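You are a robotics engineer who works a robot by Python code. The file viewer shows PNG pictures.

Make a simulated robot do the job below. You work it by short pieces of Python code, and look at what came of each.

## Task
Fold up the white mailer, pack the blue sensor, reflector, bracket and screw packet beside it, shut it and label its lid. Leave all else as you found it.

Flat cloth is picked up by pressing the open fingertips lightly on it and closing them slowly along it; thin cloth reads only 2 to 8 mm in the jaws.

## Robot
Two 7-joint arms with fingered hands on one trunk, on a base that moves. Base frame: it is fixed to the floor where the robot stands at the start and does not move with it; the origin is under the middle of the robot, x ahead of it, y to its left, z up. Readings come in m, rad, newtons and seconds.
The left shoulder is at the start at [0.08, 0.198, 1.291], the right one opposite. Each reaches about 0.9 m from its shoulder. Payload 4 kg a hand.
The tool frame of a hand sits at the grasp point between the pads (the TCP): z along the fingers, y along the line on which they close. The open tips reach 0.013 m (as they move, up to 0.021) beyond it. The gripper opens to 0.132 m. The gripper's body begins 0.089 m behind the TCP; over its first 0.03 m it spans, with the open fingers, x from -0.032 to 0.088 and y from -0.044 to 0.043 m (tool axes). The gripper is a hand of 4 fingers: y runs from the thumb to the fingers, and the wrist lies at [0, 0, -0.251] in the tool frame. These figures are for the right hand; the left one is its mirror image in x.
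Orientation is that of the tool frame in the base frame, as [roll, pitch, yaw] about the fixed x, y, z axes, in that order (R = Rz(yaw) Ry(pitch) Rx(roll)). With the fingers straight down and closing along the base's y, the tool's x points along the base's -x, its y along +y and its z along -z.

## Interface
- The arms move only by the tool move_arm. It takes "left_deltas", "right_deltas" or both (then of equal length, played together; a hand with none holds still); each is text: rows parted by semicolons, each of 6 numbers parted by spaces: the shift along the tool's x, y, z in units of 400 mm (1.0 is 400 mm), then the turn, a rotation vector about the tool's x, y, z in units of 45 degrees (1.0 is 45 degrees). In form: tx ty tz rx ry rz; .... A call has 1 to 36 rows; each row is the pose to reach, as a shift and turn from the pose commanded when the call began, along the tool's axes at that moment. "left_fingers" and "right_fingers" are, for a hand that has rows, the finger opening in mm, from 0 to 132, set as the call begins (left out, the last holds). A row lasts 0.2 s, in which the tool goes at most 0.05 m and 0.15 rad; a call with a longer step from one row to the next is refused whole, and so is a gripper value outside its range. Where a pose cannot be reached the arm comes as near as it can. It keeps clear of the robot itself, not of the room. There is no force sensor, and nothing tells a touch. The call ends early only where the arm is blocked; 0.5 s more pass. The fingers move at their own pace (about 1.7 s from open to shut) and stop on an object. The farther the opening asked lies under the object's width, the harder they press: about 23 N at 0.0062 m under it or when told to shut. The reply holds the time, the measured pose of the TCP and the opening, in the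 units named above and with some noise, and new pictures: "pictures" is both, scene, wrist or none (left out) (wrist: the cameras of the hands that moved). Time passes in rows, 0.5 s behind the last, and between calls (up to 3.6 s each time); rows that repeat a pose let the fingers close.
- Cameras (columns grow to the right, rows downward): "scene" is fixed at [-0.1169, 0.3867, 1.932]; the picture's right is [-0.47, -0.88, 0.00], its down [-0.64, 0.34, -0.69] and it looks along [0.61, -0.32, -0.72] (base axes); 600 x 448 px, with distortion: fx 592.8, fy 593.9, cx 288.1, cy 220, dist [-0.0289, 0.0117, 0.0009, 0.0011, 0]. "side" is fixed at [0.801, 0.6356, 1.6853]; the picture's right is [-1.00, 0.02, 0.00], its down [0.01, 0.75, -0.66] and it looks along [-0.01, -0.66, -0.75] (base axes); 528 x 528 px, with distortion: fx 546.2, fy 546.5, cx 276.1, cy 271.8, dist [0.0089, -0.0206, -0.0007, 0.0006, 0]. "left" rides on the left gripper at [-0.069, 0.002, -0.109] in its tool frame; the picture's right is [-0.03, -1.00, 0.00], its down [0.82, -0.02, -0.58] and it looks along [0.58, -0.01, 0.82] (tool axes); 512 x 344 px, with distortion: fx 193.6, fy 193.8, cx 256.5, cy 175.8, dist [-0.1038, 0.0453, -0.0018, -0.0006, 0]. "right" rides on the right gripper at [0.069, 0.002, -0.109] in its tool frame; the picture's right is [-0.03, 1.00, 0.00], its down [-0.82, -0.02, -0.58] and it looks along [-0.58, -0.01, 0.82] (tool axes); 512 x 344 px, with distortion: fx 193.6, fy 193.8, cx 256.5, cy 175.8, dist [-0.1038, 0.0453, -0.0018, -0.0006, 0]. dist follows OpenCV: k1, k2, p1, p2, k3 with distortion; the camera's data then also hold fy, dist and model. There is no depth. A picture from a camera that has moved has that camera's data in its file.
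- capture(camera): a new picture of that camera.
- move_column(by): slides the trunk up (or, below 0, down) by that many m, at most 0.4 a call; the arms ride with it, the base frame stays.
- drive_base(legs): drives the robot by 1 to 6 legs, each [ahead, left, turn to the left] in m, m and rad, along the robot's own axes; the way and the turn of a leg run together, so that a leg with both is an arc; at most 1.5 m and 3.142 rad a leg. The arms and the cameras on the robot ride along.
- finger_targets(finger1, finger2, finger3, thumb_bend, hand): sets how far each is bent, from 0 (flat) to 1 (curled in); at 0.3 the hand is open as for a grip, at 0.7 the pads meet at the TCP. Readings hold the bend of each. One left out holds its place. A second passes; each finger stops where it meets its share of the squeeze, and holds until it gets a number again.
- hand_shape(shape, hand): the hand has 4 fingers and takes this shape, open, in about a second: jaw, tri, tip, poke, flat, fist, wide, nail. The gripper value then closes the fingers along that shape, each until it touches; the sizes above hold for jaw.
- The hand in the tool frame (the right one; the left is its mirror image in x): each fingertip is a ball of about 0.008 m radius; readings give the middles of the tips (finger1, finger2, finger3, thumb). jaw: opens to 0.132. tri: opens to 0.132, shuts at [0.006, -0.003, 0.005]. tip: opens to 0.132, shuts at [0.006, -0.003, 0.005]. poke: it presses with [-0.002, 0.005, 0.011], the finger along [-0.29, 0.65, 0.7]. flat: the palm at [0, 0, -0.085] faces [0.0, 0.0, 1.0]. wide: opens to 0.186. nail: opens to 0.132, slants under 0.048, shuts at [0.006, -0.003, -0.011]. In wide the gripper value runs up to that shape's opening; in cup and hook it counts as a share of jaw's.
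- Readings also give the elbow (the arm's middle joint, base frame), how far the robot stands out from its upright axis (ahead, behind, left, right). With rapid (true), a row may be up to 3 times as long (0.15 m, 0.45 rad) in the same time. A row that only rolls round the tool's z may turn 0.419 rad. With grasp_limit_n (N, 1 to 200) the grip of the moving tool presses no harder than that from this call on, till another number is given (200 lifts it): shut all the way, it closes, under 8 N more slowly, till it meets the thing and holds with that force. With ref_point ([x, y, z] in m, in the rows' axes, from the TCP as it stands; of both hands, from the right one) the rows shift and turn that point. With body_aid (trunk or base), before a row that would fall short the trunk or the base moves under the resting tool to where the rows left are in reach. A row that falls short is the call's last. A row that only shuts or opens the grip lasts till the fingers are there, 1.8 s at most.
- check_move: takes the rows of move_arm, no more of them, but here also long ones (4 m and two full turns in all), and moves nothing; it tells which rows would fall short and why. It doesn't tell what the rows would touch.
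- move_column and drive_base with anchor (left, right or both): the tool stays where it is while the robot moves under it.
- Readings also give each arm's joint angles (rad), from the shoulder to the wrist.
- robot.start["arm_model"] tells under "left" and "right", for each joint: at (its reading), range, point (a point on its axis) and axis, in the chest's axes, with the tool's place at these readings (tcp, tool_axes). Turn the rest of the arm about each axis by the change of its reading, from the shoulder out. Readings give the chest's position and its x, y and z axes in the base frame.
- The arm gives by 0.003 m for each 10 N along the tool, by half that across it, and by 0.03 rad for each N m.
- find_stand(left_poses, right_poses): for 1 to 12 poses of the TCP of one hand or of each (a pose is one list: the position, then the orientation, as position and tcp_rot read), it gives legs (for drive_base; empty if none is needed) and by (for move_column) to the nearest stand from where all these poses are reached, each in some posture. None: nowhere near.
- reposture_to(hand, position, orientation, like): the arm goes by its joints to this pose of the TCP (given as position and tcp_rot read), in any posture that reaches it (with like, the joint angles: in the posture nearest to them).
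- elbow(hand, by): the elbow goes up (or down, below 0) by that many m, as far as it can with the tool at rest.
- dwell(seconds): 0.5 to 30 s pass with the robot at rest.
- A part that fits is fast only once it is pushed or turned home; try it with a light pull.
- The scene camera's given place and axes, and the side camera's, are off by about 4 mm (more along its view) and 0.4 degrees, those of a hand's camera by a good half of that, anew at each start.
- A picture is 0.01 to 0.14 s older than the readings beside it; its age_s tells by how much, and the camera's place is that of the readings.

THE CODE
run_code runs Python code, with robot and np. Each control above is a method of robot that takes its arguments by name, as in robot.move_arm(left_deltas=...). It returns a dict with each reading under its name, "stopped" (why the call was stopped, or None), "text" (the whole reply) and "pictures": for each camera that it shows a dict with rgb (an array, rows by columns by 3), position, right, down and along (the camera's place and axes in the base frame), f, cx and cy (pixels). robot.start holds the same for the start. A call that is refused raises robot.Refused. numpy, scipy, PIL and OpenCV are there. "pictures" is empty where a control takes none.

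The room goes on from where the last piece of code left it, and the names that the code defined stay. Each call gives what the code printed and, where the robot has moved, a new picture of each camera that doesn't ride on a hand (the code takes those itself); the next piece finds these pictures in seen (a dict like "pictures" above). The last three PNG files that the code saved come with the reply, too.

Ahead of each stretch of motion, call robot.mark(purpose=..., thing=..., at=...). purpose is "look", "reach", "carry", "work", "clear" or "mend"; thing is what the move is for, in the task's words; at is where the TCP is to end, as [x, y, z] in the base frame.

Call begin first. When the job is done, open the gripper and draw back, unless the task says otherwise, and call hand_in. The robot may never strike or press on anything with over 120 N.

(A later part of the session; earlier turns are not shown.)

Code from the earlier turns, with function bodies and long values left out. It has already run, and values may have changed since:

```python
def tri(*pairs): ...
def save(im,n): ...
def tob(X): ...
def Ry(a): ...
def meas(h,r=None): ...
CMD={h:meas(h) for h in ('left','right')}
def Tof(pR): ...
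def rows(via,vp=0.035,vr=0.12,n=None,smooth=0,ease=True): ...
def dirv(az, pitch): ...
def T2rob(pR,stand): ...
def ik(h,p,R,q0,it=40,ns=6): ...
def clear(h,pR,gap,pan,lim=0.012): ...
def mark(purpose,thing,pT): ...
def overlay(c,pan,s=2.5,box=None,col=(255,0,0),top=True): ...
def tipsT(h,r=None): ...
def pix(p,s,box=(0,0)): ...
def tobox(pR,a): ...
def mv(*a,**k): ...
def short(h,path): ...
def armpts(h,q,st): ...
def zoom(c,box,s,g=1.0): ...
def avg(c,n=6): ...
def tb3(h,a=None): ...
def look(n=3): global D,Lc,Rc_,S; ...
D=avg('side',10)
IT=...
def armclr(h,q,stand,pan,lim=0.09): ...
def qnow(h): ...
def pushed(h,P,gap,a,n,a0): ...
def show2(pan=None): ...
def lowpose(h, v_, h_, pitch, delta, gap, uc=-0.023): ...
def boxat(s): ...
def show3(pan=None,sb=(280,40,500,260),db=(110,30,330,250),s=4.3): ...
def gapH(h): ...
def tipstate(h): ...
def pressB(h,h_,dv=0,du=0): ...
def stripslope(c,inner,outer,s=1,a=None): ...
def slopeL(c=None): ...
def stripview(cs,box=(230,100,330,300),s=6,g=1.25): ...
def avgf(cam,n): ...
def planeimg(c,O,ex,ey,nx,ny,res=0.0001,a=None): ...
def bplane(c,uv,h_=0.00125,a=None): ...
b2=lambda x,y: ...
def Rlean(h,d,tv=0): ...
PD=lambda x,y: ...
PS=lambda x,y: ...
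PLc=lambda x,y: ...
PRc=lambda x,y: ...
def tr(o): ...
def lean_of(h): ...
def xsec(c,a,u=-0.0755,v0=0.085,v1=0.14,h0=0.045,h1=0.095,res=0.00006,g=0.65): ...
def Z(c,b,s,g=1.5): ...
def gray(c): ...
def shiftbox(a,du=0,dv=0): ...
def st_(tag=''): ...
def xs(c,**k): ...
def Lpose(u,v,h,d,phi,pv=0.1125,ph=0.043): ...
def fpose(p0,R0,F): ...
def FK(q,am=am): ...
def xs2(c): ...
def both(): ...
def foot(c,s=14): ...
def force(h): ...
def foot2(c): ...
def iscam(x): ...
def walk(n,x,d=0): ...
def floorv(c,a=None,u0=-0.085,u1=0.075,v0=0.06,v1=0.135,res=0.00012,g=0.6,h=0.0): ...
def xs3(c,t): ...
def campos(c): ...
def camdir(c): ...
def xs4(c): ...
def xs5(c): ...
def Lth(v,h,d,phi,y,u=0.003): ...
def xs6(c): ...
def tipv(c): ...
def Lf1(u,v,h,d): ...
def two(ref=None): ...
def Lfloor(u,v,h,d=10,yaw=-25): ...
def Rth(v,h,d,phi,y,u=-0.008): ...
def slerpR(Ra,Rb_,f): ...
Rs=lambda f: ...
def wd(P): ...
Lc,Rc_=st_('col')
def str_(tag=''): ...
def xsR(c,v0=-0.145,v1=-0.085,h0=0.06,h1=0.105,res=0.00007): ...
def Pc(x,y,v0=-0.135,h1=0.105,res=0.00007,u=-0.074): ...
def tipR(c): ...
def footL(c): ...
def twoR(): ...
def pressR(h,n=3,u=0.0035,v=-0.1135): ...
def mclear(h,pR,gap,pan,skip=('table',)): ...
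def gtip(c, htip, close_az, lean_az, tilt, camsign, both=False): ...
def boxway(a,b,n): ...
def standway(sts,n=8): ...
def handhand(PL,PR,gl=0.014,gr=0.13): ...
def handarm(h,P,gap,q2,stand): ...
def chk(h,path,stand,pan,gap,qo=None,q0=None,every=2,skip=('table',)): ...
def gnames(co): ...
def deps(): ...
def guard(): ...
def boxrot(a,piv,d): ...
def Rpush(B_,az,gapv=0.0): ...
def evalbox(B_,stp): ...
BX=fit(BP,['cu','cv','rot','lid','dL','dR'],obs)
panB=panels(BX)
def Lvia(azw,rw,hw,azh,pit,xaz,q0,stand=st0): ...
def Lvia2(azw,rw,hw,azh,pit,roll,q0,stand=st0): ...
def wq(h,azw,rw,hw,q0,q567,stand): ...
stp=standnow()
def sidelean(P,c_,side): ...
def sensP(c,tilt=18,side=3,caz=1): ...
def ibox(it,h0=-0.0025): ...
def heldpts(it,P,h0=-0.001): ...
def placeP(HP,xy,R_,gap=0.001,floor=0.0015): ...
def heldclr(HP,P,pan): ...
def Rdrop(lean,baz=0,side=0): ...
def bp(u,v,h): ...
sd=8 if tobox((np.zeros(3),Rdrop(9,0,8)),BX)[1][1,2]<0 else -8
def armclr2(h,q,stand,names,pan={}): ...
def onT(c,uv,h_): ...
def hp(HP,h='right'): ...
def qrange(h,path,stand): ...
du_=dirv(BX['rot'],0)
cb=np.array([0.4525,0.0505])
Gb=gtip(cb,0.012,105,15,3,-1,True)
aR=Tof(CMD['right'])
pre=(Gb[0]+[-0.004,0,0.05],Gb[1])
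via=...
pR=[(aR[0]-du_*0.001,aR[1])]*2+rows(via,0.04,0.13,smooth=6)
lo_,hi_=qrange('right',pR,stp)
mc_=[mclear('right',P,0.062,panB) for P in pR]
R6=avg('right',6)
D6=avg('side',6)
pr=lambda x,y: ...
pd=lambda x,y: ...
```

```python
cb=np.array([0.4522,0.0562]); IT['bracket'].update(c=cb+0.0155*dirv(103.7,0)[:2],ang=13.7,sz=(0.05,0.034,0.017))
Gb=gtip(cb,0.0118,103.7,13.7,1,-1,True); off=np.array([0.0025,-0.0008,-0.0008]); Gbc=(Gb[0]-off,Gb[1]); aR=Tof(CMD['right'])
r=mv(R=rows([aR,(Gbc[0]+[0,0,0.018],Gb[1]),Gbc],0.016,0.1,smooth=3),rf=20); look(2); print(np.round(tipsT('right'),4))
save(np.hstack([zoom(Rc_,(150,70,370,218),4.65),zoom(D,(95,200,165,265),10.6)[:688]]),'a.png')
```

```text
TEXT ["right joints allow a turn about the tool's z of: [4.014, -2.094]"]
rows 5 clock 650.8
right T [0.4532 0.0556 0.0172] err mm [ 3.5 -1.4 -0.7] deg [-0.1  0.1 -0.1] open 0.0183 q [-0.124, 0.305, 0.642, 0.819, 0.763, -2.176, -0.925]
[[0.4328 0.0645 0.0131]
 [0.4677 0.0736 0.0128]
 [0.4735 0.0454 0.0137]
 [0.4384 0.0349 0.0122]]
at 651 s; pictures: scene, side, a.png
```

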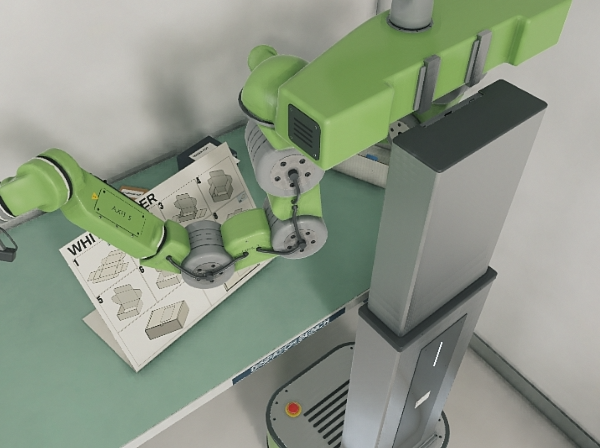

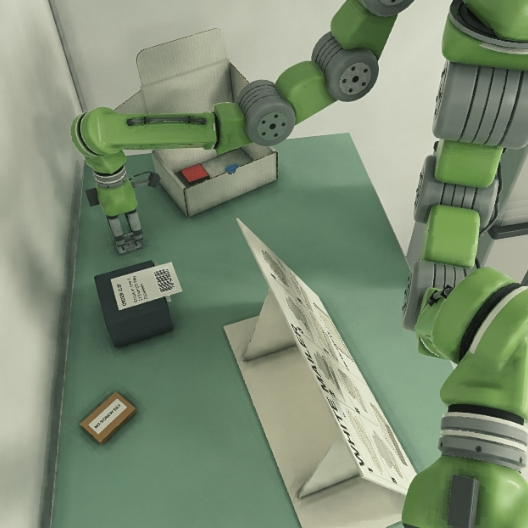

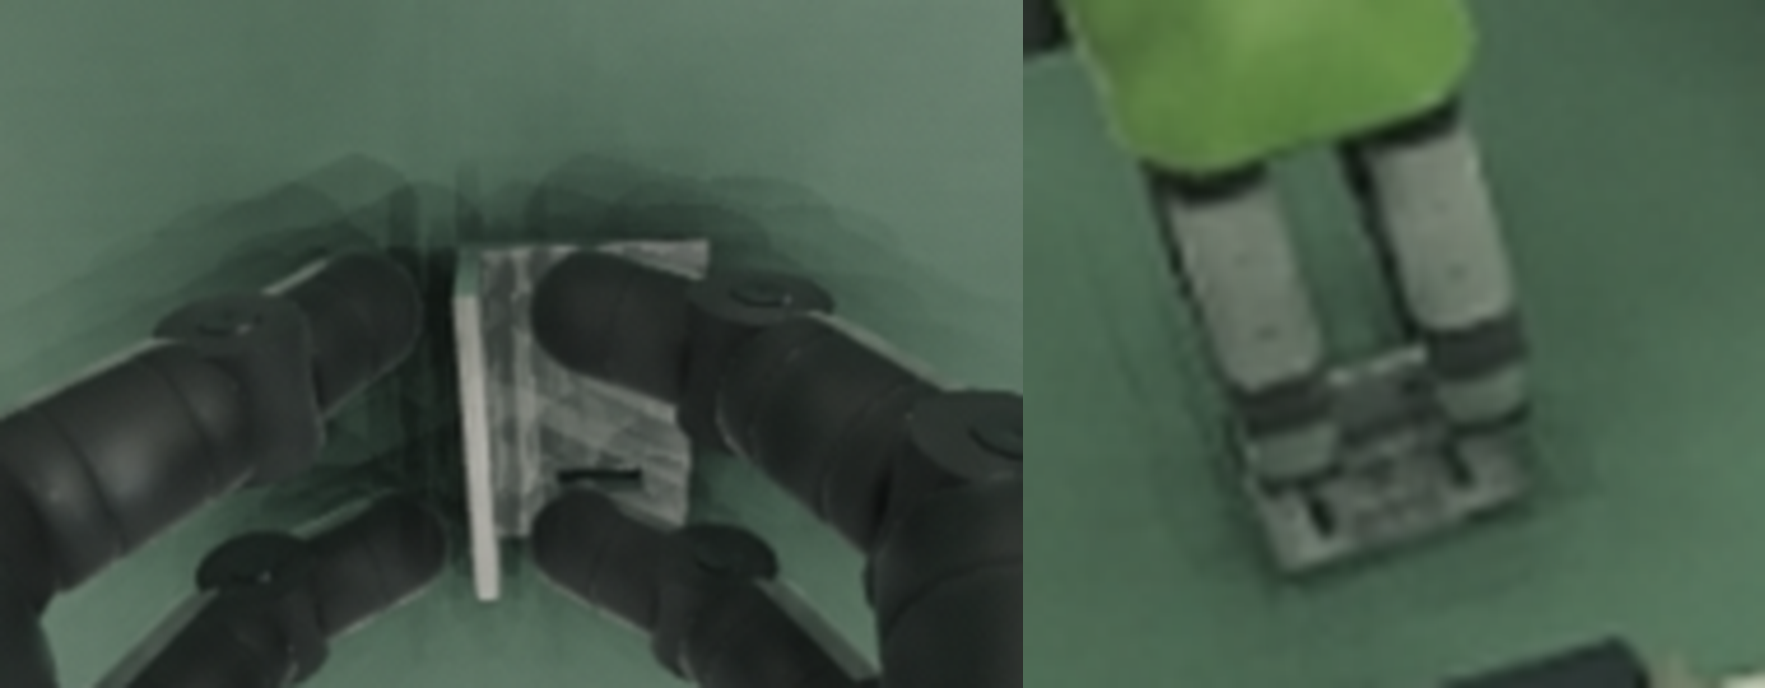

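```python
Gbc2=(Gbc[0]+dirv(13.7,0)*0.0018+[0,0,-0.0013],Gb[1])
r=mv(R=[Gbc2]*3,rf=0,grasp_limit_n=15); look(2); print(np.round(tipsT('right'),4),r['right_fingertips'])
Pm=Tof(meas('right')); HPb=heldpts(IT['bracket'],Pm)
for lean,xy in ((8,(0.04,-0.035)),(12,(0.042,-0.035)),(12,(0.042,-0.03))):
    P=placeP(HPb,xy,Rdrop(lean,0,sd*0.3),gap=0.0); q,e=ik('right',*T2rob(P,stp),np.array([0.3,-0.5,1.2,1.2,0.9,-2.4,0.2]),80,6)
    print(lean,np.round(tobox(P,BX)[0],3),clear('right',P,0.012,panB,0.02),np.round(q,2),armclr('right',q,stp,panB,0.1),heldclr(HPb,P,panB))
save(np.hstack([zoom(Rc_,(150,70,370,218),4.65),zoom(D,(95,200,165,265),10.6)[:688]]),'a.png')
```

```text
TEXT ["right joints allow a turn about the tool's z of: [4.014, -2.094]"]
rows 3 clock 652.0
right T [0.453  0.0566 0.0155] err mm [ 1.7 -0.8 -1.1] deg [-0.1  0.1 -0.1] open 0.0 q [-0.124, 0.318, 0.632, 0.812, 0.757, -2.166, -0.93]
[[0.4331 0.0597 0.0104]
 [0.4688 0.0668 0.0126]
 [0.4724 0.0558 0.0112]
 [0.4361 0.0464 0.0105]] [[0.0187, 0.0077, 0.0048], [-0.0177, 0.0062, 0.0032], [-0.0186, -0.0053, 0.0046], [0.0189, -0.0059, 0.0047]]
8 [ 0.04  -0.05   0.022] ['base/tip 5', 'B/tip 10', 'lid/fing 15', 'eBR/fing 17', 'dR/fing 15', 'oR/fing 19', 'iR/fing 12', 'table/tip 9'] [ 0.43 -0.67  1.04  1.53  0.71 -2.31 -0.  ] {'dR': 0.085} (0.012, 'B')
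12 [ 0.041 -0.05   0.024] ['base/tip 6', 'B/tip 8', 'lid/fing 17', 'eBR/fing 17', 'dR/fing 15', 'oR/fing 19', 'iR/fing 12', 'table/tip 9'] [ 0.39 -0.68  0.99  1.6   0.62 -2.24 -0.02] {'dR': 0.093} (0.009, 'B')
12 [ 0.041 -0.045  0.024] ['base/tip 6', 'B/tip 8', 'lid/fing 17', 'dR/fing 19', 'iR/fing 17', 'table/tip 9'] [ 0.38 -0.67  1.    1.58  0.62 -2.25 -0.01] {'dR': 0.095} (0.009, 'B')
at 652 s; pictures: scene, side, a.png
```

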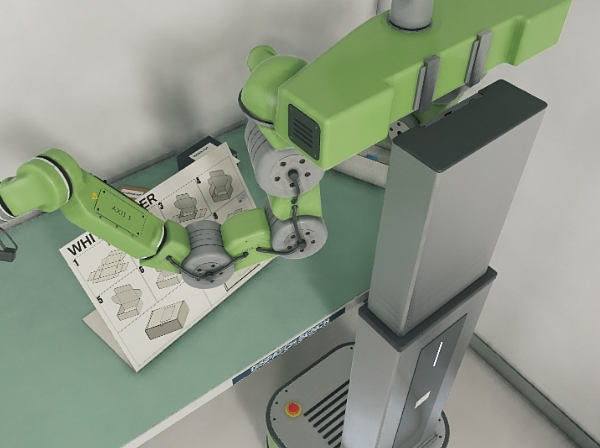

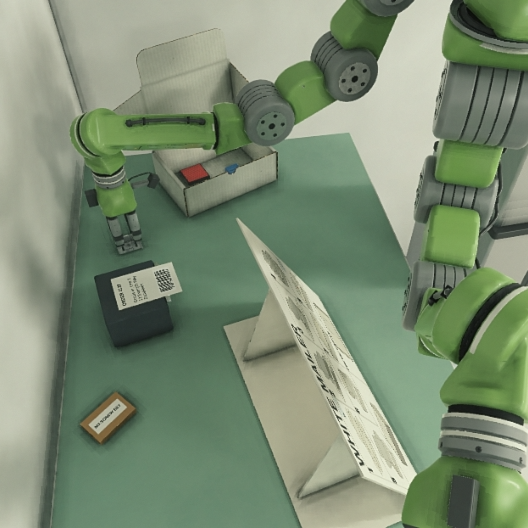

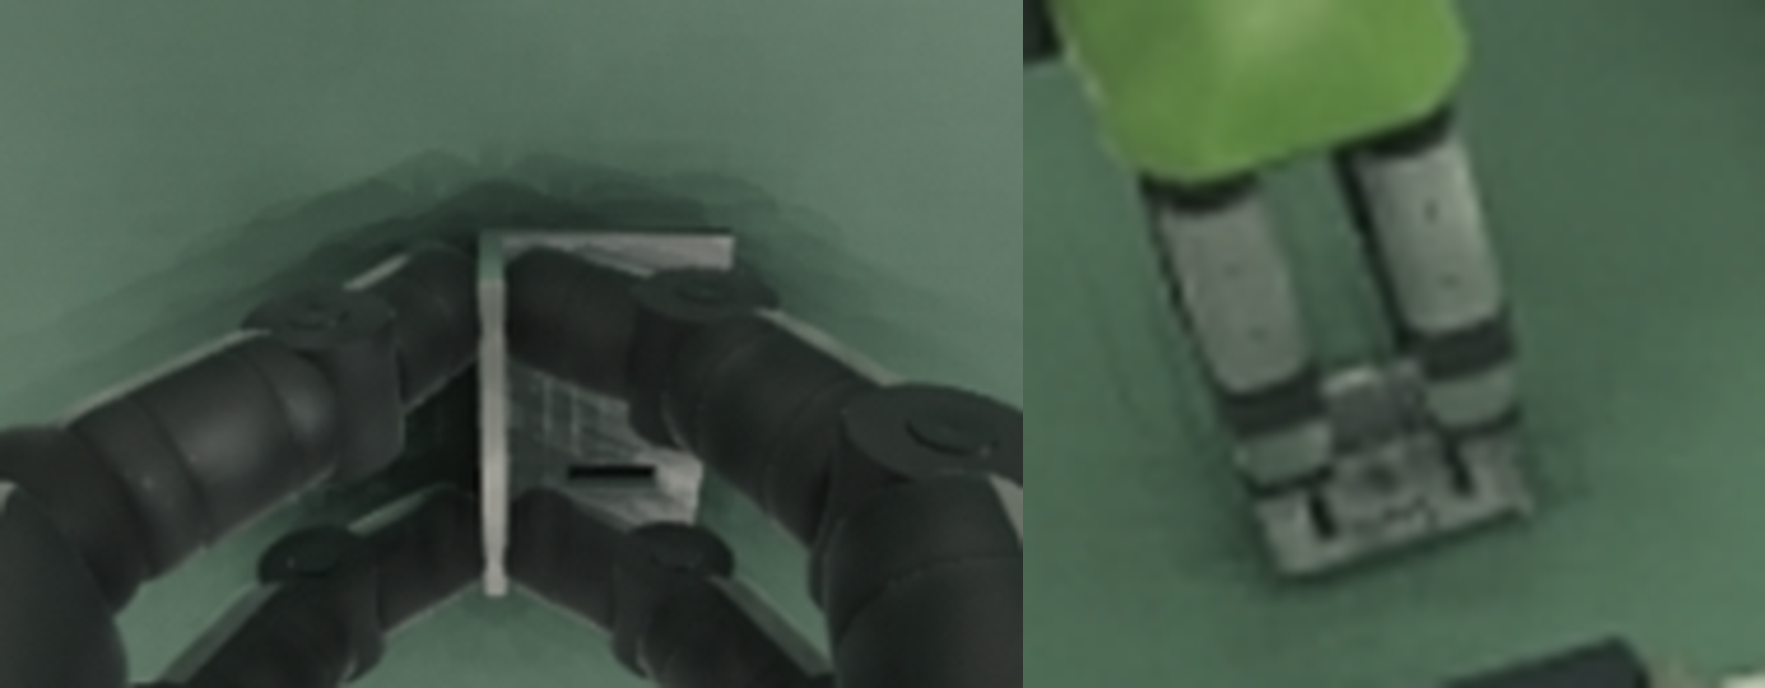

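```python
Pb_=placeP(HPb,(0.039,-0.031),Rdrop(8,0,sd*0.65),gap=0.0); aR=Tof(CMD['right']); off=np.array([0.002,-0.0005,0]); Pbc=(Pb_[0]-off,Pb_[1]); Rv=Pb_[1]
hov=(Pbc[0]+[0,0,0.012],Rv)
via=[aR,(aR[0]+[0,0,0.025],aR[1]),(np.array([0.42,0.03,0.10]),Ry(-2)@slerpR(aR[1],Rv,0.12)),(np.array([0.365,-0.015,0.13]),Ry(-5)@slerpR(aR[1],Rv,0.45)),(bp(-0.005,0.06,0.125),Ry(-3)@slerpR(aR[1],Rv,0.8)),(bp(0.022,0.01,0.085),Rv),(bp(0.035,-0.035,0.05),Rv),hov]
pR=rows(via,0.038,0.12,smooth=6); print(len(pR))
lo_,hi_=qrange('right',pR+[Pbc],stp); mc_=[mclear('right',P,0.005,panB) for P in pR]; hc_=[heldclr(HPb,P,panB) for P in pR]; print(lo_,hi_,mc_,hc_,short('right',pR+[Pbc]))
assert lo_[1]>-0.73 and lo_[5]>-2.78 and min(mc_)[0]>0.008 and min(hc_)[0]>0.008
mark('carry','bracket',Pb_[0])
r=mv(R=pR); look(3); print(tb3('right'))
save(np.hstack([overlay(Rc_,{**panB,**hp(HPb)},2.0),zoom(D,(140,100,280,225),5.6)[:688]]),'a.png')
```

```text
17
[-0.12 -0.65  0.66  0.83  0.74 -2.65 -0.9 ] [ 0.39  0.3   1.44  1.52  0.97 -2.22  0.33] [(0.075, 'oL/cam'), (0.09, 'oL/cam'), (0.076, 'oL/fing'), (0.062, 'oL/tip'), (0.049, 'oL/tip'), (0.041, 'oL/tip'), (0.036, 'oL/tip'), (0.033, 'oL/tip'), (0.031, 'iL/tip'), (0.034, 'iL/tip'), (0.04, 'iL/tip'), (0.049, 'iL/tip'), (0.039, 'lid/tip'), (0.026, 'B/tip'), (0.018, 'B/tip'), (0.013, 'B/tip'), (0.012, 'B/tip')] [(0.11, 'disp0'), (0.101, 'oL'), (0.081, 'oL'), (0.065, 'oL'), (0.052, 'oL'), (0.042, 'oL'), (0.035, 'oL'), (0.03, 'oL'), (0.028, 'iL'), (0.026, 'iL'), (0.031, 'iL'), (0.033, 'iL'), (0.04, 'B'), (0.028, 'B'), (0.02, 'B'), (0.015, 'B'), (0.014, 'B')] every row is in reach
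TEXT ["right joints allow a turn about the tool's z of: [0.175, -3.316]"]
rows 17 clock 656.6
right T [ 0.2073 -0.1625  0.0339] err mm [ 1.6 -1.6 -2. ] deg [ 0.   0.1 -0.2] open 0.0 q [0.384, -0.747, 1.253, 1.374, 0.696, -2.339, 0.052]
[[ 0.0224 -0.0407  0.0254]
 [ 0.0578 -0.0403  0.0326]
 [ 0.0588 -0.0519  0.0324]
 [ 0.0217 -0.0528  0.0272]]
at 657 s; pictures: scene, side, a.png
```

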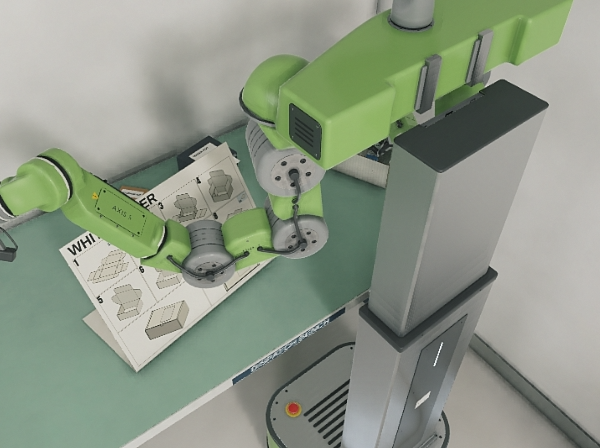

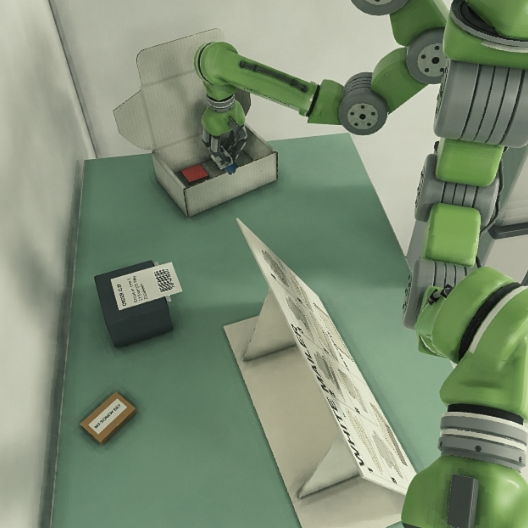

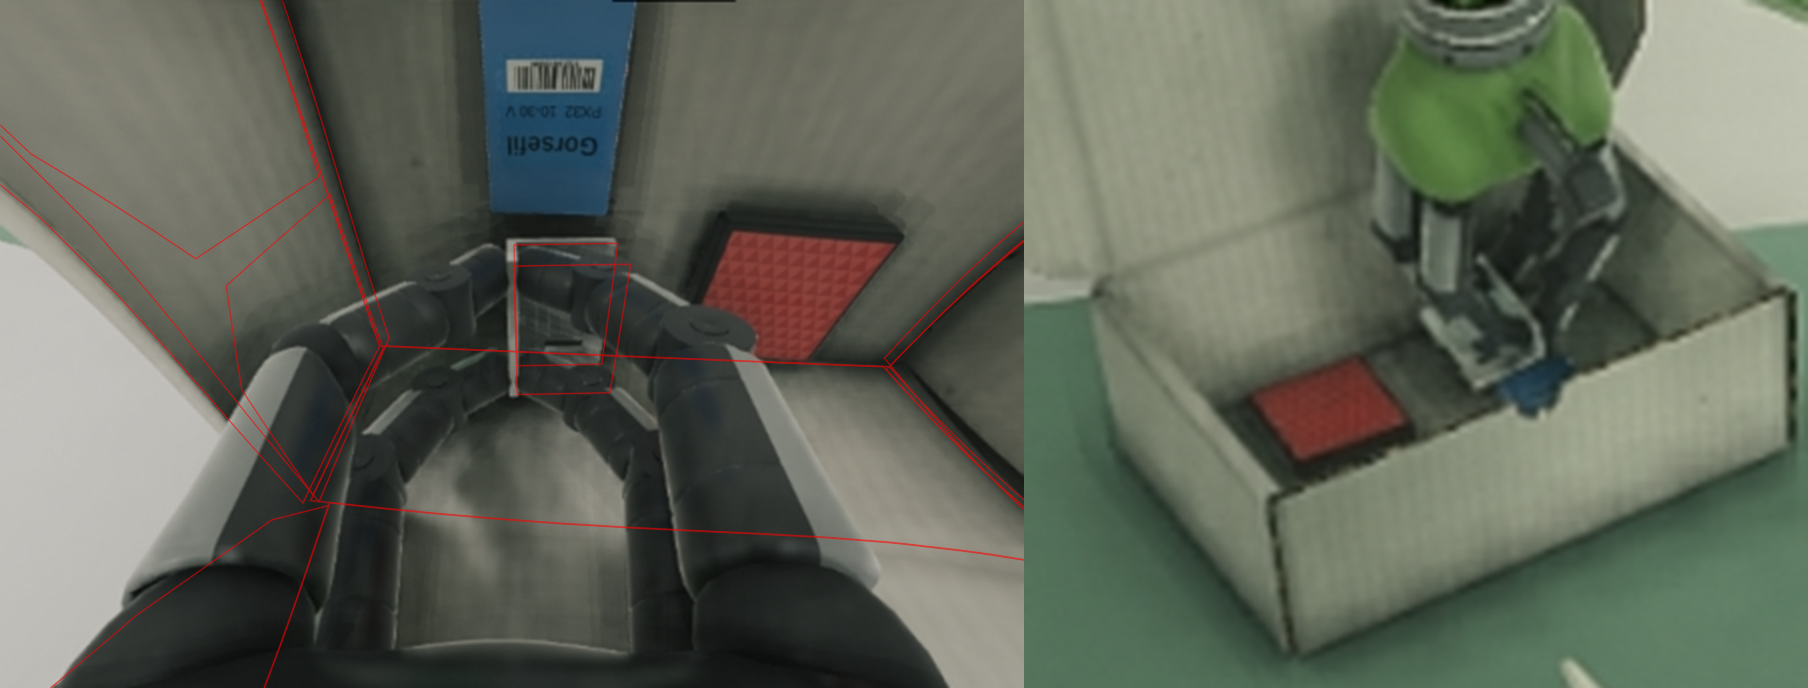

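```python
aR=Tof(CMD['right'])
r=mv(R=rows([aR,(aR[0]+[0,0,-0.0115],Rdrop(7,0,sd*0.7))],0.005,0.1,n=3)); print(tb3('right'),force('right'))
IT['packet']['c']=np.array([0.493,0.464])
for caz,tilt in ((150,43),(155,43),(150,40),(158,40)):
    P=gtip(IT['packet']['c'],0.008,caz,caz-90,tilt,1); q,e=ik('right',*T2rob(P,stp),np.array([-0.61,0.58,0.5,0.37,1.04,-1.36,0.71]),120,6)
    print(caz,tilt,round(e,4),np.round(q,2),armclr2('right',q,stp,['board']),mclear('right',P,0.072,panB),clear('right',P,0.072,{},0.05))
```

```text
TEXT ["right joints allow a turn about the tool's z of: [0.524, -3.316]"]
rows 3 clock 657.5
right T [ 0.2074 -0.1623  0.0221] err mm [ 1.6 -1.4 -2.3] deg [ 0.  -0.2 -0. ] open 0.0 q [0.393, -0.723, 1.23, 1.346, 0.695, -2.318, 0.037]
[[ 0.0221 -0.0407  0.0138]
 [ 0.0576 -0.0402  0.0205]
 [ 0.0586 -0.0517  0.0203]
 [ 0.0214 -0.0528  0.0157]] (array([-12.,  -7.,   7.]), array([-0.2,  0. ,  0. ]))
150 43 0.0 [-0.61  0.89  0.07  0.38  0.68 -0.82  1.08] {'upper': 0.169, 'elb': 0.096, 'fore': 0.083} (0.044, 'disp/palm') ['table/tip 3', 'bwall/tip 50', 'disp/palm 44', 'disp1/palm 44', 'disp2/palm 44']
155 43 0.0002 [-0.59  1.07 -0.14  0.35  0.8  -0.81  0.89] {'upper': 0.168, 'elb': 0.099, 'fore': 0.09} (0.043, 'disp2/palm') ['table/tip 3', 'bwall/tip 50', 'disp/palm 43', 'disp1/palm 43', 'disp2/palm 43']
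150 40 0.0001 [-0.62  1.05 -0.1   0.36  0.65 -0.82  1.11] {'upper': 0.164, 'elb': 0.088, 'fore': 0.077} (0.049, 'bwall/tip') ['table/tip 3', 'bwall/tip 49']
158 40 0.0095 [-0.59  1.36 -0.35  0.12  0.82 -0.72  0.74] {'upper': 0.185, 'elb': 0.107, 'fore': 0.095} (0.048, 'disp2/palm') ['table/tip 3', 'bwall/fing 49', 'disp/palm 48', 'disp1/palm 48', 'disp2/palm 48']
at 658 s; pictures: scene, side
```

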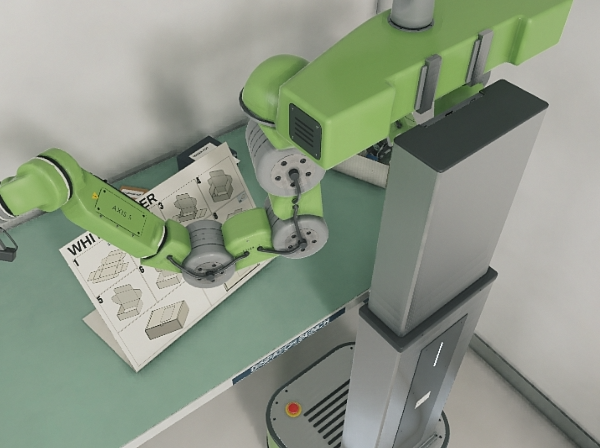

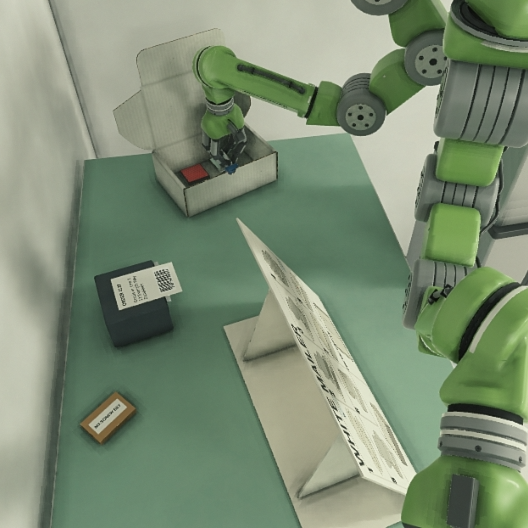

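```python
Gp=gtip(IT['packet']['c'],0.008,150,60,43,1); pre=(Gp[0]+[-0.012,-0.024,0.05],Gp[1]); aR=Tof(CMD['right'])
via=[aR,(aR[0]+[0.001,0.001,0.02],Rdrop(6,0,sd*1.2)),(bp(0.02,-0.005,0.07),Rdrop(5,0,sd*1.1)),(bp(-0.012,0.04,0.115),Rdrop(3,0,sd*0.3)),(np.array([0.345,0.03,0.135]),slerpR(Rdrop(5),Gp[1],0.35)),(np.array([0.42,0.22,0.138]),slerpR(Rdrop(5),Gp[1],0.85)),(np.array([0.455,0.37,0.122]),Gp[1]),pre]
pR=[aR]*2+rows(via,0.044,0.12,smooth=6); print(len(pR))
lo_,hi_=qrange('right',pR,stp); mc_=[mclear('right',P,0.03,panB) for P in pR]; print(lo_,hi_,mc_,short('right',pR))
q=qnow('right'); fo=[]
for P in pR: q,e=ik('right',*T2rob(P,stp),q); fo.append(min(armclr2('right',q,stp,['board','lid','tuck','dR'],panB).values()))
print(fo)
assert lo_[1]>-0.78 and lo_[5]>-2.78 and min(mc_)[0]>0.008 and min(fo)>0.075
mark('clear','bracket',via[3][0])
r=mv(R=pR,rf=30,grasp_limit_n=12); look(3)
save(np.hstack([overlay(Rc_,ibox(IT['packet']),2.0),zoom(D,(60,330,200,455),5.6)[:688]]),'a.png')
```

```text
21
[-0.58 -0.68  0.33  0.74  0.69 -2.72  0.05] [ 0.39  0.59  1.53  1.43  1.3  -1.16  1.44] [(0.012, 'B/tip'), (0.012, 'B/tip'), (0.014, 'B/tip'), (0.028, 'B/tip'), (0.048, 'lid/tip'), (0.038, 'iL/tip'), (0.029, 'iL/tip'), (0.036, 'iL/tip'), (0.035, 'oL/tip'), (0.053, 'oL/tip'), (0.087, 'F/dist'), (0.071, 'label/tip'), (0.051, 'disp/tip'), (0.04, 'label/tip'), (0.037, 'label/tip'), (0.033, 'label/tip'), (0.03, 'disp2/tip'), (0.038, 'disp2/dist'), (0.046, 'disp2/fing'), (0.053, 'disp/fing'), (0.059, 'disp2/fing')] every row is in reach
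[0.09, 0.09, 0.102, 0.116, 0.136, 0.156, 0.165, 0.172, 0.177, 0.183, 0.189, 0.195, 0.202, 0.21, 0.215, 0.184, 0.154, 0.126, 0.106, 0.096, 0.092]
TEXT ["right joints allow a turn about the tool's z of: [1.745, -4.363]"]
rows 21 clock 663.4
right T [0.4895 0.4473 0.0716] err mm [ 3.7 -1.1 -2.3] deg [ 0.1  0.  -0.1] open 0.0303 q [-0.579, 0.532, 0.614, 0.422, 0.691, -1.068, 1.25]
at 663 s; pictures: scene, side, a.png
```

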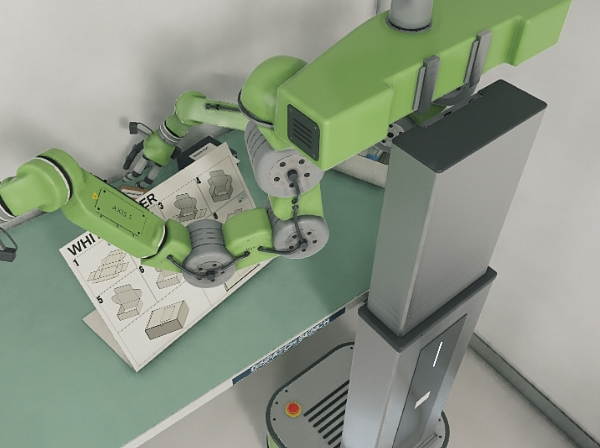

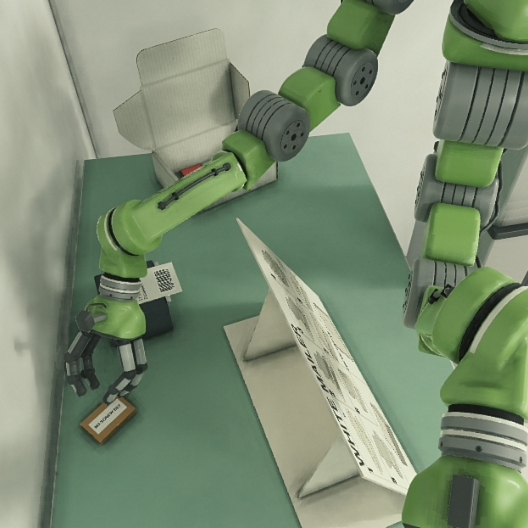

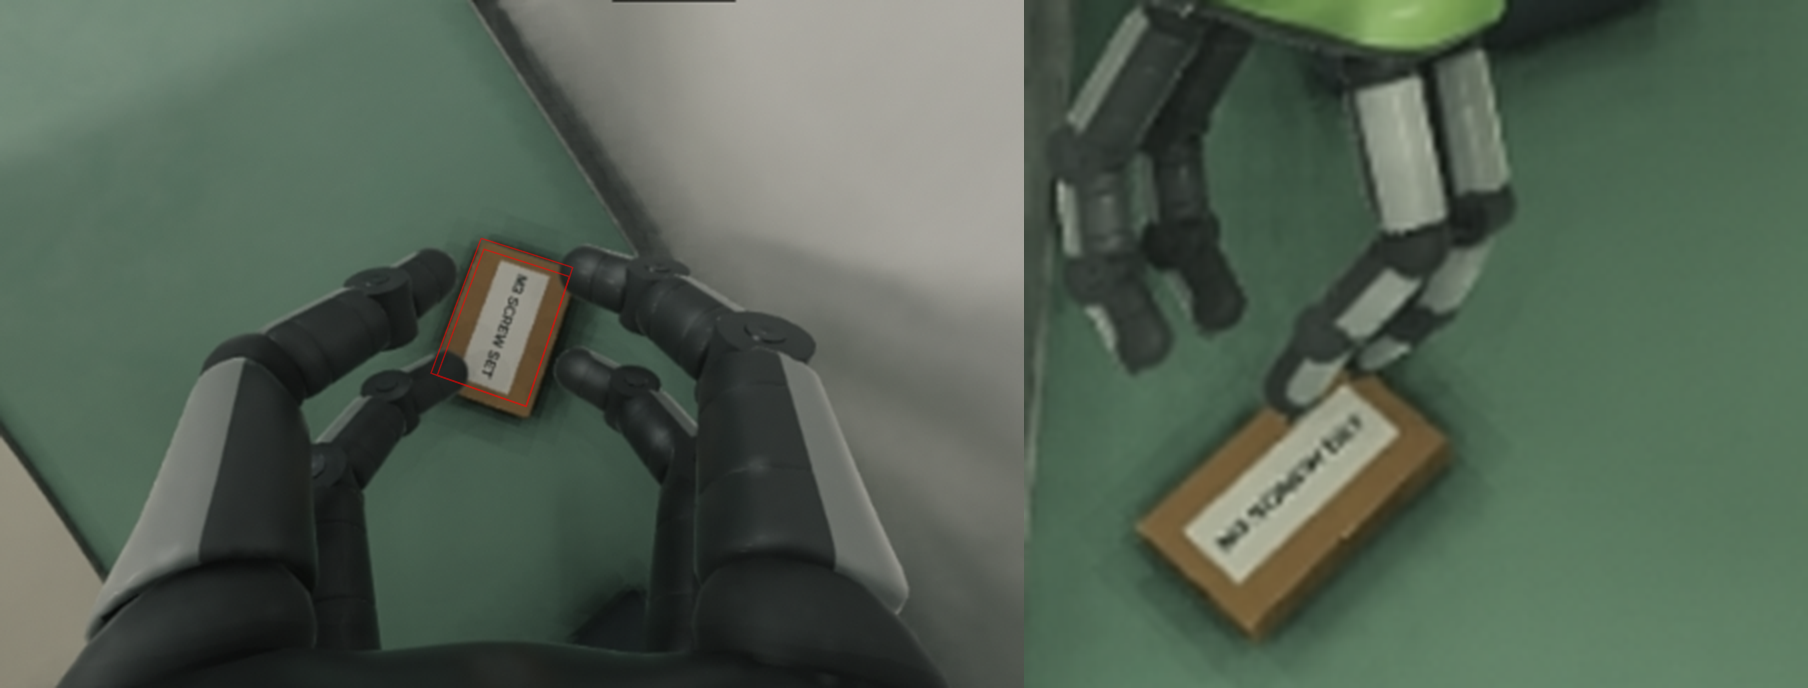

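```python
pr=lambda x,y: pix((x,y),2,(0,0)); pd=lambda x,y: pix((x-1024,y),5.6,(60,330))
cs_=[]
for a_,b_ in ((pr(482,243),pd(1254,632)),(pr(527,417),pd(1367,362)),(pr(572,276),pd(1138,527))):
    X_,e_=tri((Rc_,a_),(D,b_)); print(np.round(tob(X_),4),e_,np.round(onT(Rc_,a_,0.012),4),np.round(onT(D,b_,0.012),4))
print(np.round(onT(D,pd(1450,440),0.012),4))
for caz,tilt in ((150,43),(146,45),(143,46)):
    P=gtip(np.array([0.494,0.461]),0.008,caz,caz-90,tilt,1); q,e=ik('right',*T2rob(P,stp),qnow('right'),120,0)
    print(caz,tilt,round(e,4),np.round(q,2),armclr2('right',q,stp,['board']),clear('right',P,0.072,{},0.05))
```

```text
[0.5042 0.5049 0.0078] [0.0007, 0.0007] [0.5043 0.5033 0.012 ] [0.5025 0.507  0.012 ]
[ 0.4764  0.4154 -0.0109] [0.0022, 0.0022] [0.4786 0.4169 0.012 ] [0.4697 0.4283 0.012 ]
[0.5359 0.4657 0.0073] [0.0005, 0.0005] [0.5339 0.4647 0.012 ] [0.5351 0.4682 0.012 ]
[0.4465 0.4589 0.012 ]
150 43 0.0001 [-0.6   0.88  0.16  0.27  0.7  -0.78  1.04] {'upper': 0.171, 'elb': 0.098, 'fore': 0.084} ['table/tip 3', 'bwall/tip 48', 'disp/palm 42', 'disp1/palm 42', 'disp2/palm 42']
146 45 0.0 [-0.62  0.75  0.28  0.32  0.63 -0.75  1.15] {'upper': 0.176, 'elb': 0.099, 'fore': 0.081} ['table/tip 3', 'bwall/tip 49', 'disp/palm 40', 'disp1/palm 41', 'disp2/palm 40']
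143 46 0.0 [-0.63  0.7   0.33  0.34  0.56 -0.72  1.24] {'upper': 0.178, 'elb': 0.099, 'fore': 0.078} ['table/tip 3', 'bwall/tip 49', 'disp/palm 41', 'disp1/palm 42', 'disp2/palm 41']
at 663 s; pictures: none, as the robot has not moved
```

```python
IT['packet'].update(c=np.array([0.4925,0.460]),sz=(0.075,0.05,0.012))
Gp=gtip(IT['packet']['c'],0.0072,147,57,44.5,1); off=np.array([0.003,-0.001,-0.0015]); Gpc=(Gp[0]-off,Gp[1]); aR=Tof(CMD['right'])
pR=rows([aR,(Gpc[0]+[-0.002,-0.003,0.022],Gp[1]),Gpc],0.013,0.1,smooth=3); print(len(pR),short('right',pR))
mark('reach','screw packet',Gp[0])
r=mv(R=pR,rf=72); look(2); print(np.round(tipsT('right'),4))
save(np.hstack([zoom(Rc_,(0,0,512,344),2.0),zoom(D,(60,330,200,455),5.6)[:688]]),'a.png')
```

```text
6 every row is in reach
TEXT ["right joints allow a turn about the tool's z of: [1.92, -4.189]"]
rows 6 clock 665.0
right T [0.4989 0.4678 0.0245] err mm [ 4.3 -1.1 -0.4] deg [-0.3 -0.1  0.1] open 0.0708 q [-0.614, 0.735, 0.318, 0.33, 0.628, -0.796, 1.162]
[[0.544  0.459  0.0328]
 [0.5314 0.4354 0.0086]
 [0.4572 0.4834 0.0074]
 [0.4717 0.505  0.0341]]
at 665 s; pictures: scene, side, a.png
```

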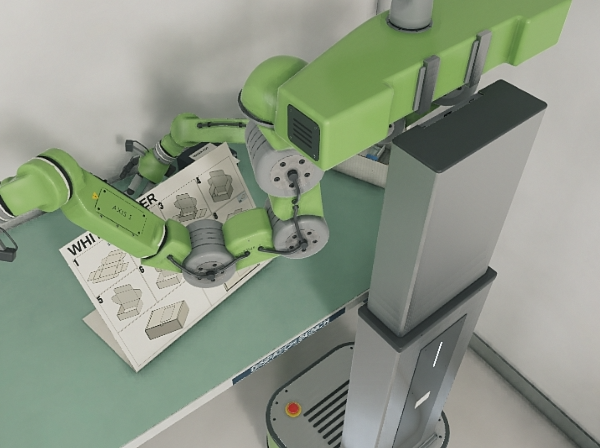

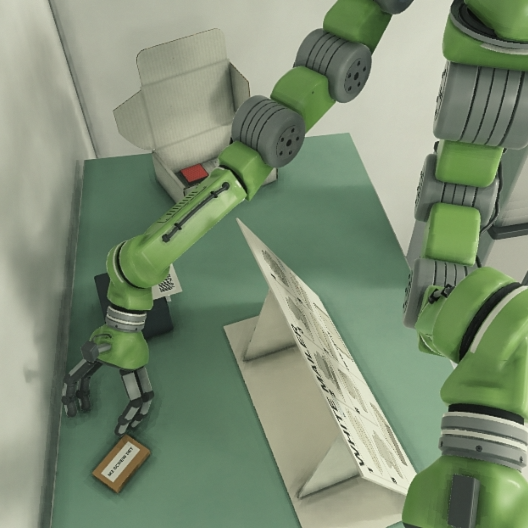

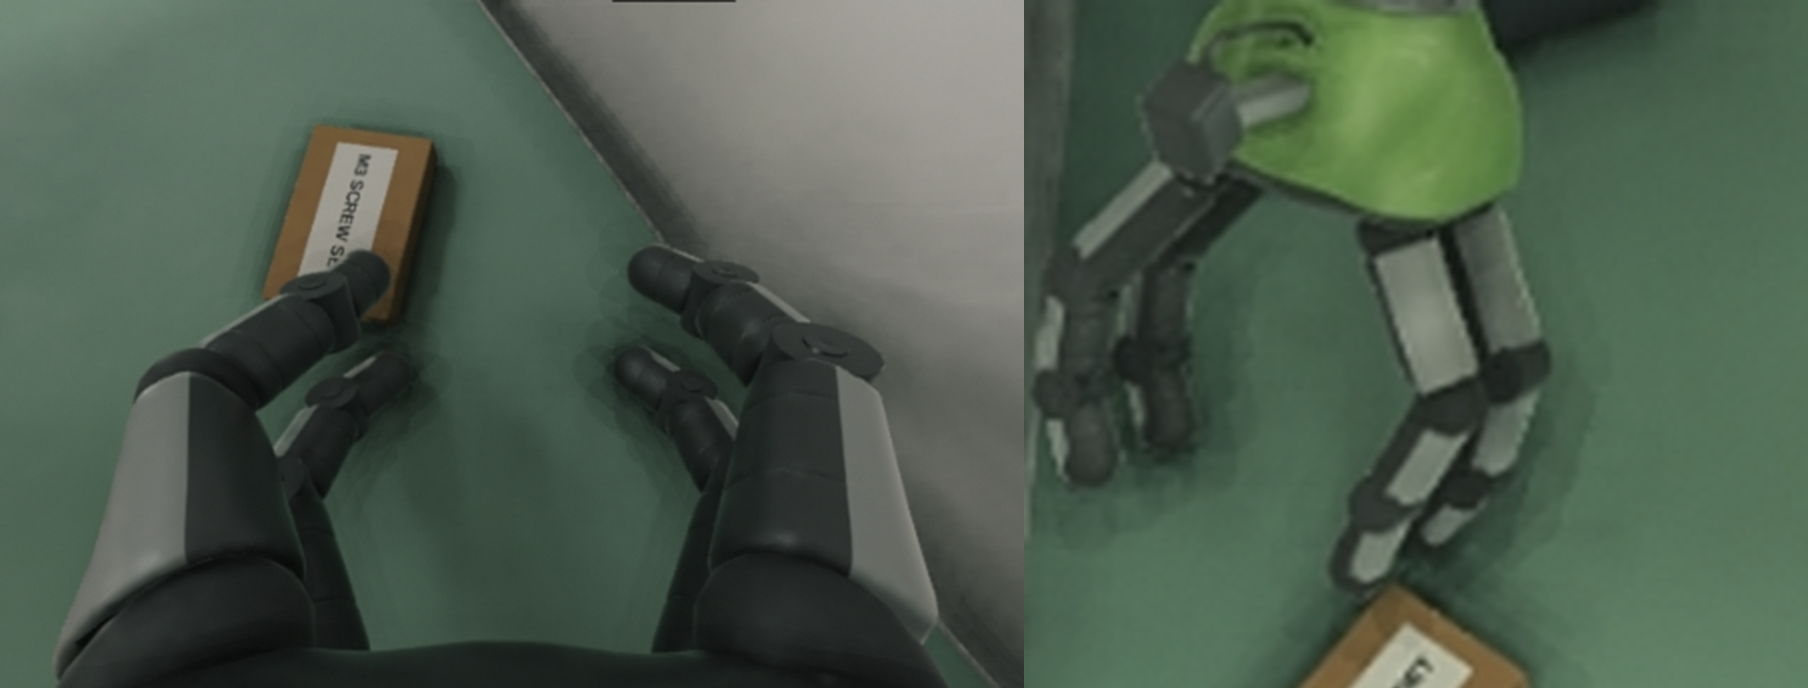

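```python
look(4); save(np.hstack([zoom(Rc_,(110,45,240,175),6.5),zoom(D,(80,420,165,505),9.95)[:845]]),'a.png')
```

```text
at 665 s; pictures: a.png
```

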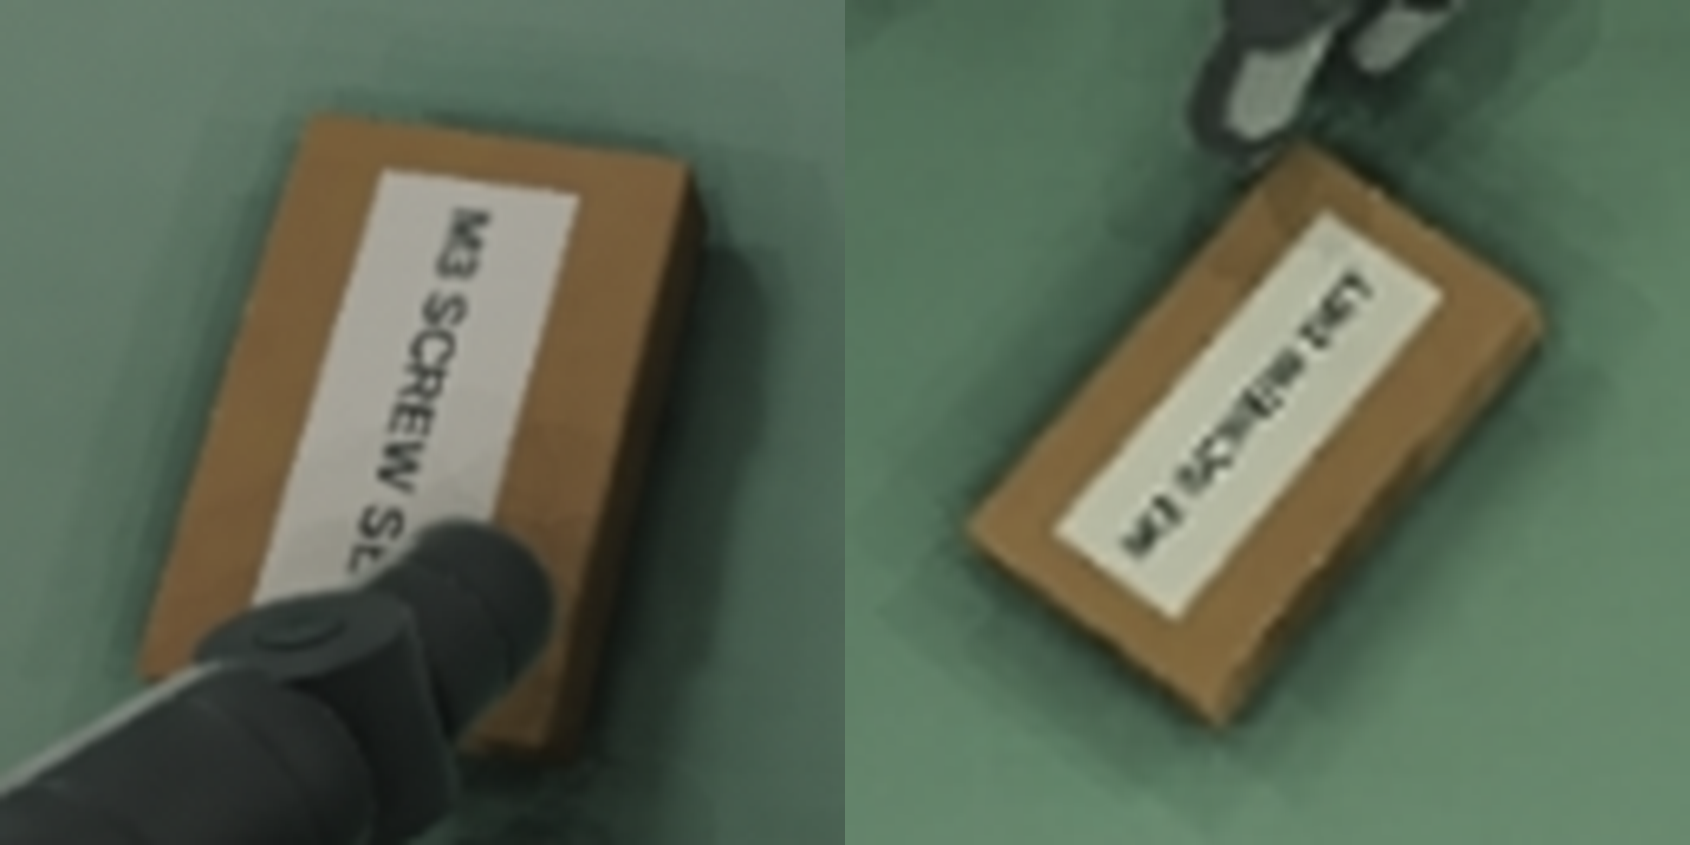

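```python
pr=lambda x,y: pix((x,y),6.5,(110,45)); pd=lambda x,y: pix((x-845,y),9.95,(80,420))
cs_=[]
for a_,b_ in ((pr(314,112),pd(1212,712)),(pr(689,161),pd(968,527)),(pr(542,745),pd(1303,143)),(pr(138,675),pd(1535,300))):
    X_,e_=tri((Rc_,a_),(D,b_)); cs_.append(onT(Rc_,a_,0.0115)); print(np.round(tob(X_),4),e_,np.round(cs_[-1],4),np.round(onT(D,b_,0.0115),4))
cs_=np.array(cs_); cP=cs_.mean(0)[:2]; ax_=cs_[0]+cs_[1]-cs_[2]-cs_[3]; print(cP,np.degrees(np.arctan2(ax_[1],ax_[0])),np.linalg.norm(ax_)/2)
print(np.round(onT(Rc_,pr(580,765),-0.001),4))
for sh_ in (0,0.008):
  for laz in (68,73,78):
    for tilt in (50,55,60,65):
        P=gtip(cP-sh_*dirv(49,0)[:2],0.008,laz+90,laz,tilt,1); q,e=ik('right',*T2rob(P,stp),qnow('right'),150,0); A=armpts('right',q,stp)
        print(sh_,laz,tilt,round(e,4),np.round(q,2),'d%.3f'%np.linalg.norm(A[5]-A[1]),armclr2('right',q,stp,['board'])['fore'],armclr2('right',q,stp,['label','disp'])['fore'],clear('right',P,0.072,{},0.035))
```

```text
[0.4803 0.5888 0.013 ] [0.0009, 0.0009] [0.4811 0.5907 0.0115] [0.4797 0.5881 0.0115]
[0.5159 0.5532 0.0134] [0.0009, 0.0009] [0.5173 0.555  0.0115] [0.5155 0.5525 0.0115]
[0.4637 0.5    0.011 ] [0.0004, 0.0004] [0.4634 0.4997 0.0115] [0.464  0.5004 0.0115]
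[0.4283 0.5345 0.0133] [0.0008, 0.0008] [0.4268 0.5354 0.0115] [0.4292 0.534  0.0115]
[0.4722 0.5452] 45.57829577638831 0.07739569910615982
[ 0.4641  0.4999 -0.001 ]
0 68 50 0.0374 [-0.69  1.19 -0.26  0.25  0.87 -0.56  0.72] d0.646 0.047 0.137 ['table/tip 3']
0 68 55 0.0312 [-0.67  1.12 -0.24  0.3   1.07 -0.53  0.53] d0.647 0.056 0.117 ['table/tip 3']
0 68 60 0.0183 [-0.66  0.96 -0.07  0.31  1.28 -0.56  0.34] d0.646 0.067 0.095 ['table/tip 3']
0 68 65 0.0179 [-0.65  0.86  0.03  0.28  1.51 -0.55  0.12] d0.644 0.074 0.077 ['table/tip 3', 'disp/wrist 20', 'disp2/wrist 20', 'disp3/wrist 23', 'label/wrist 29']
0 73 50 0.0445 [-0.66  1.19 -0.26  0.25  0.95 -0.65  0.63] d0.646 0.057 0.136 ['table/tip 3']
0 73 55 0.0367 [-0.65  1.01 -0.13  0.36  1.06 -0.69  0.57] d0.646 0.069 0.114 ['table/tip 3']
0 73 60 0.0294 [-0.64  0.97 -0.11  0.35  1.28 -0.66  0.35] d0.646 0.077 0.095 ['table/tip 3']
0 73 65 0.0266 [-0.63  0.84  0.01  0.37  1.43 -0.66  0.22] d0.643 0.086 0.079 ['table/tip 3', 'disp/wrist 16', 'disp2/wrist 16', 'disp3/wrist 27', 'label/wrist 23']
0 78 50 0.0512 [-0.64  1.2  -0.26  0.25  1.   -0.73  0.56] d0.646 0.066 0.137 ['table/tip 3']
0 78 55 0.0484 [-0.63  1.15 -0.25  0.28  1.17 -0.71  0.41] d0.647 0.074 0.117 ['table/tip 3']
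0 78 60 0.0402 [-0.61  0.91 -0.07  0.44  1.21 -0.78  0.44] d0.644 0.088 0.099 ['table/tip 3', 'disp/wrist 33', 'disp2/wrist 33']
0 78 65 0.0378 [-0.6   0.84 -0.03  0.46  1.38 -0.76  0.29] d0.642 0.097 0.084 ['table/tip 3', 'disp/wrist 13', 'disp1/wrist 27', 'disp2/wrist 13', 'disp3/wrist 35', 'label/wrist 19']
0.008 68 50 0.0282 [-0.68  1.19 -0.27  0.25  0.92 -0.57  0.68] d0.646 0.049 0.134 ['table/tip 3']
0.008 68 55 0.0158 [-0.67  1.   -0.11  0.34  1.05 -0.6   0.58] d0.646 0.061 0.112 ['table/tip 3']
0.008 68 60 0.0111 [-0.66  0.92 -0.02  0.31  1.28 -0.57  0.35] d0.645 0.069 0.092 ['table/tip 3']
0.008 68 65 0.0127 [-0.65  1.11 -0.35  0.35  1.64 -0.55 -0.03] d0.646 0.075 0.071 ['table/tip 3', 'disp/wrist 18', 'disp2/wrist 18', 'disp3/wrist 20', 'label/wrist 26']
0.008 73 50 0.037 [-0.66  1.18 -0.25  0.26  0.98 -0.66  0.61] d0.646 0.058 0.133 ['table/tip 3']
0.008 73 55 0.029 [-0.65  1.01 -0.13  0.36  1.09 -0.7   0.54] d0.646 0.07 0.111 ['table/tip 3']
0.008 73 60 0.0215 [-0.63  0.9  -0.05  0.38  1.25 -0.68  0.39] d0.644 0.08 0.093 ['table/tip 3', 'disp/wrist 34', 'disp2/wrist 34']
0.008 73 65 0.0219 [-0.62  1.15 -0.36  0.29  1.66 -0.64 -0.05] d0.645 0.084 0.074 ['table/tip 3', 'disp/wrist 14', 'disp2/wrist 14', 'disp3/wrist 22', 'label/wrist 21']
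0.008 78 50 0.0439 [-0.64  1.18 -0.25  0.26  1.03 -0.75  0.54] d0.646 0.067 0.133 ['table/tip 3']
0.008 78 55 0.0416 [-0.62  1.03 -0.16  0.37  1.13 -0.79  0.5 ] d0.646 0.079 0.113 ['table/tip 3']
0.008 78 60 0.0324 [-0.61  0.9  -0.07  0.45  1.23 -0.79  0.43] d0.643 0.09 0.097 ['table/tip 3', 'disp/wrist 30', 'disp2/wrist 30']
0.008 78 65 0.0305 [-0.6   0.79  0.    0.51  1.37 -0.78  0.33] d0.639 0.099 0.082 ['table/tip 3', 'disp/wrist 10', 'disp1/wrist 29', 'disp2/wrist 10', 'disp3/wrist 30', 'label/wrist 16']
at 665 s; pictures: none, as the robot has not moved
```

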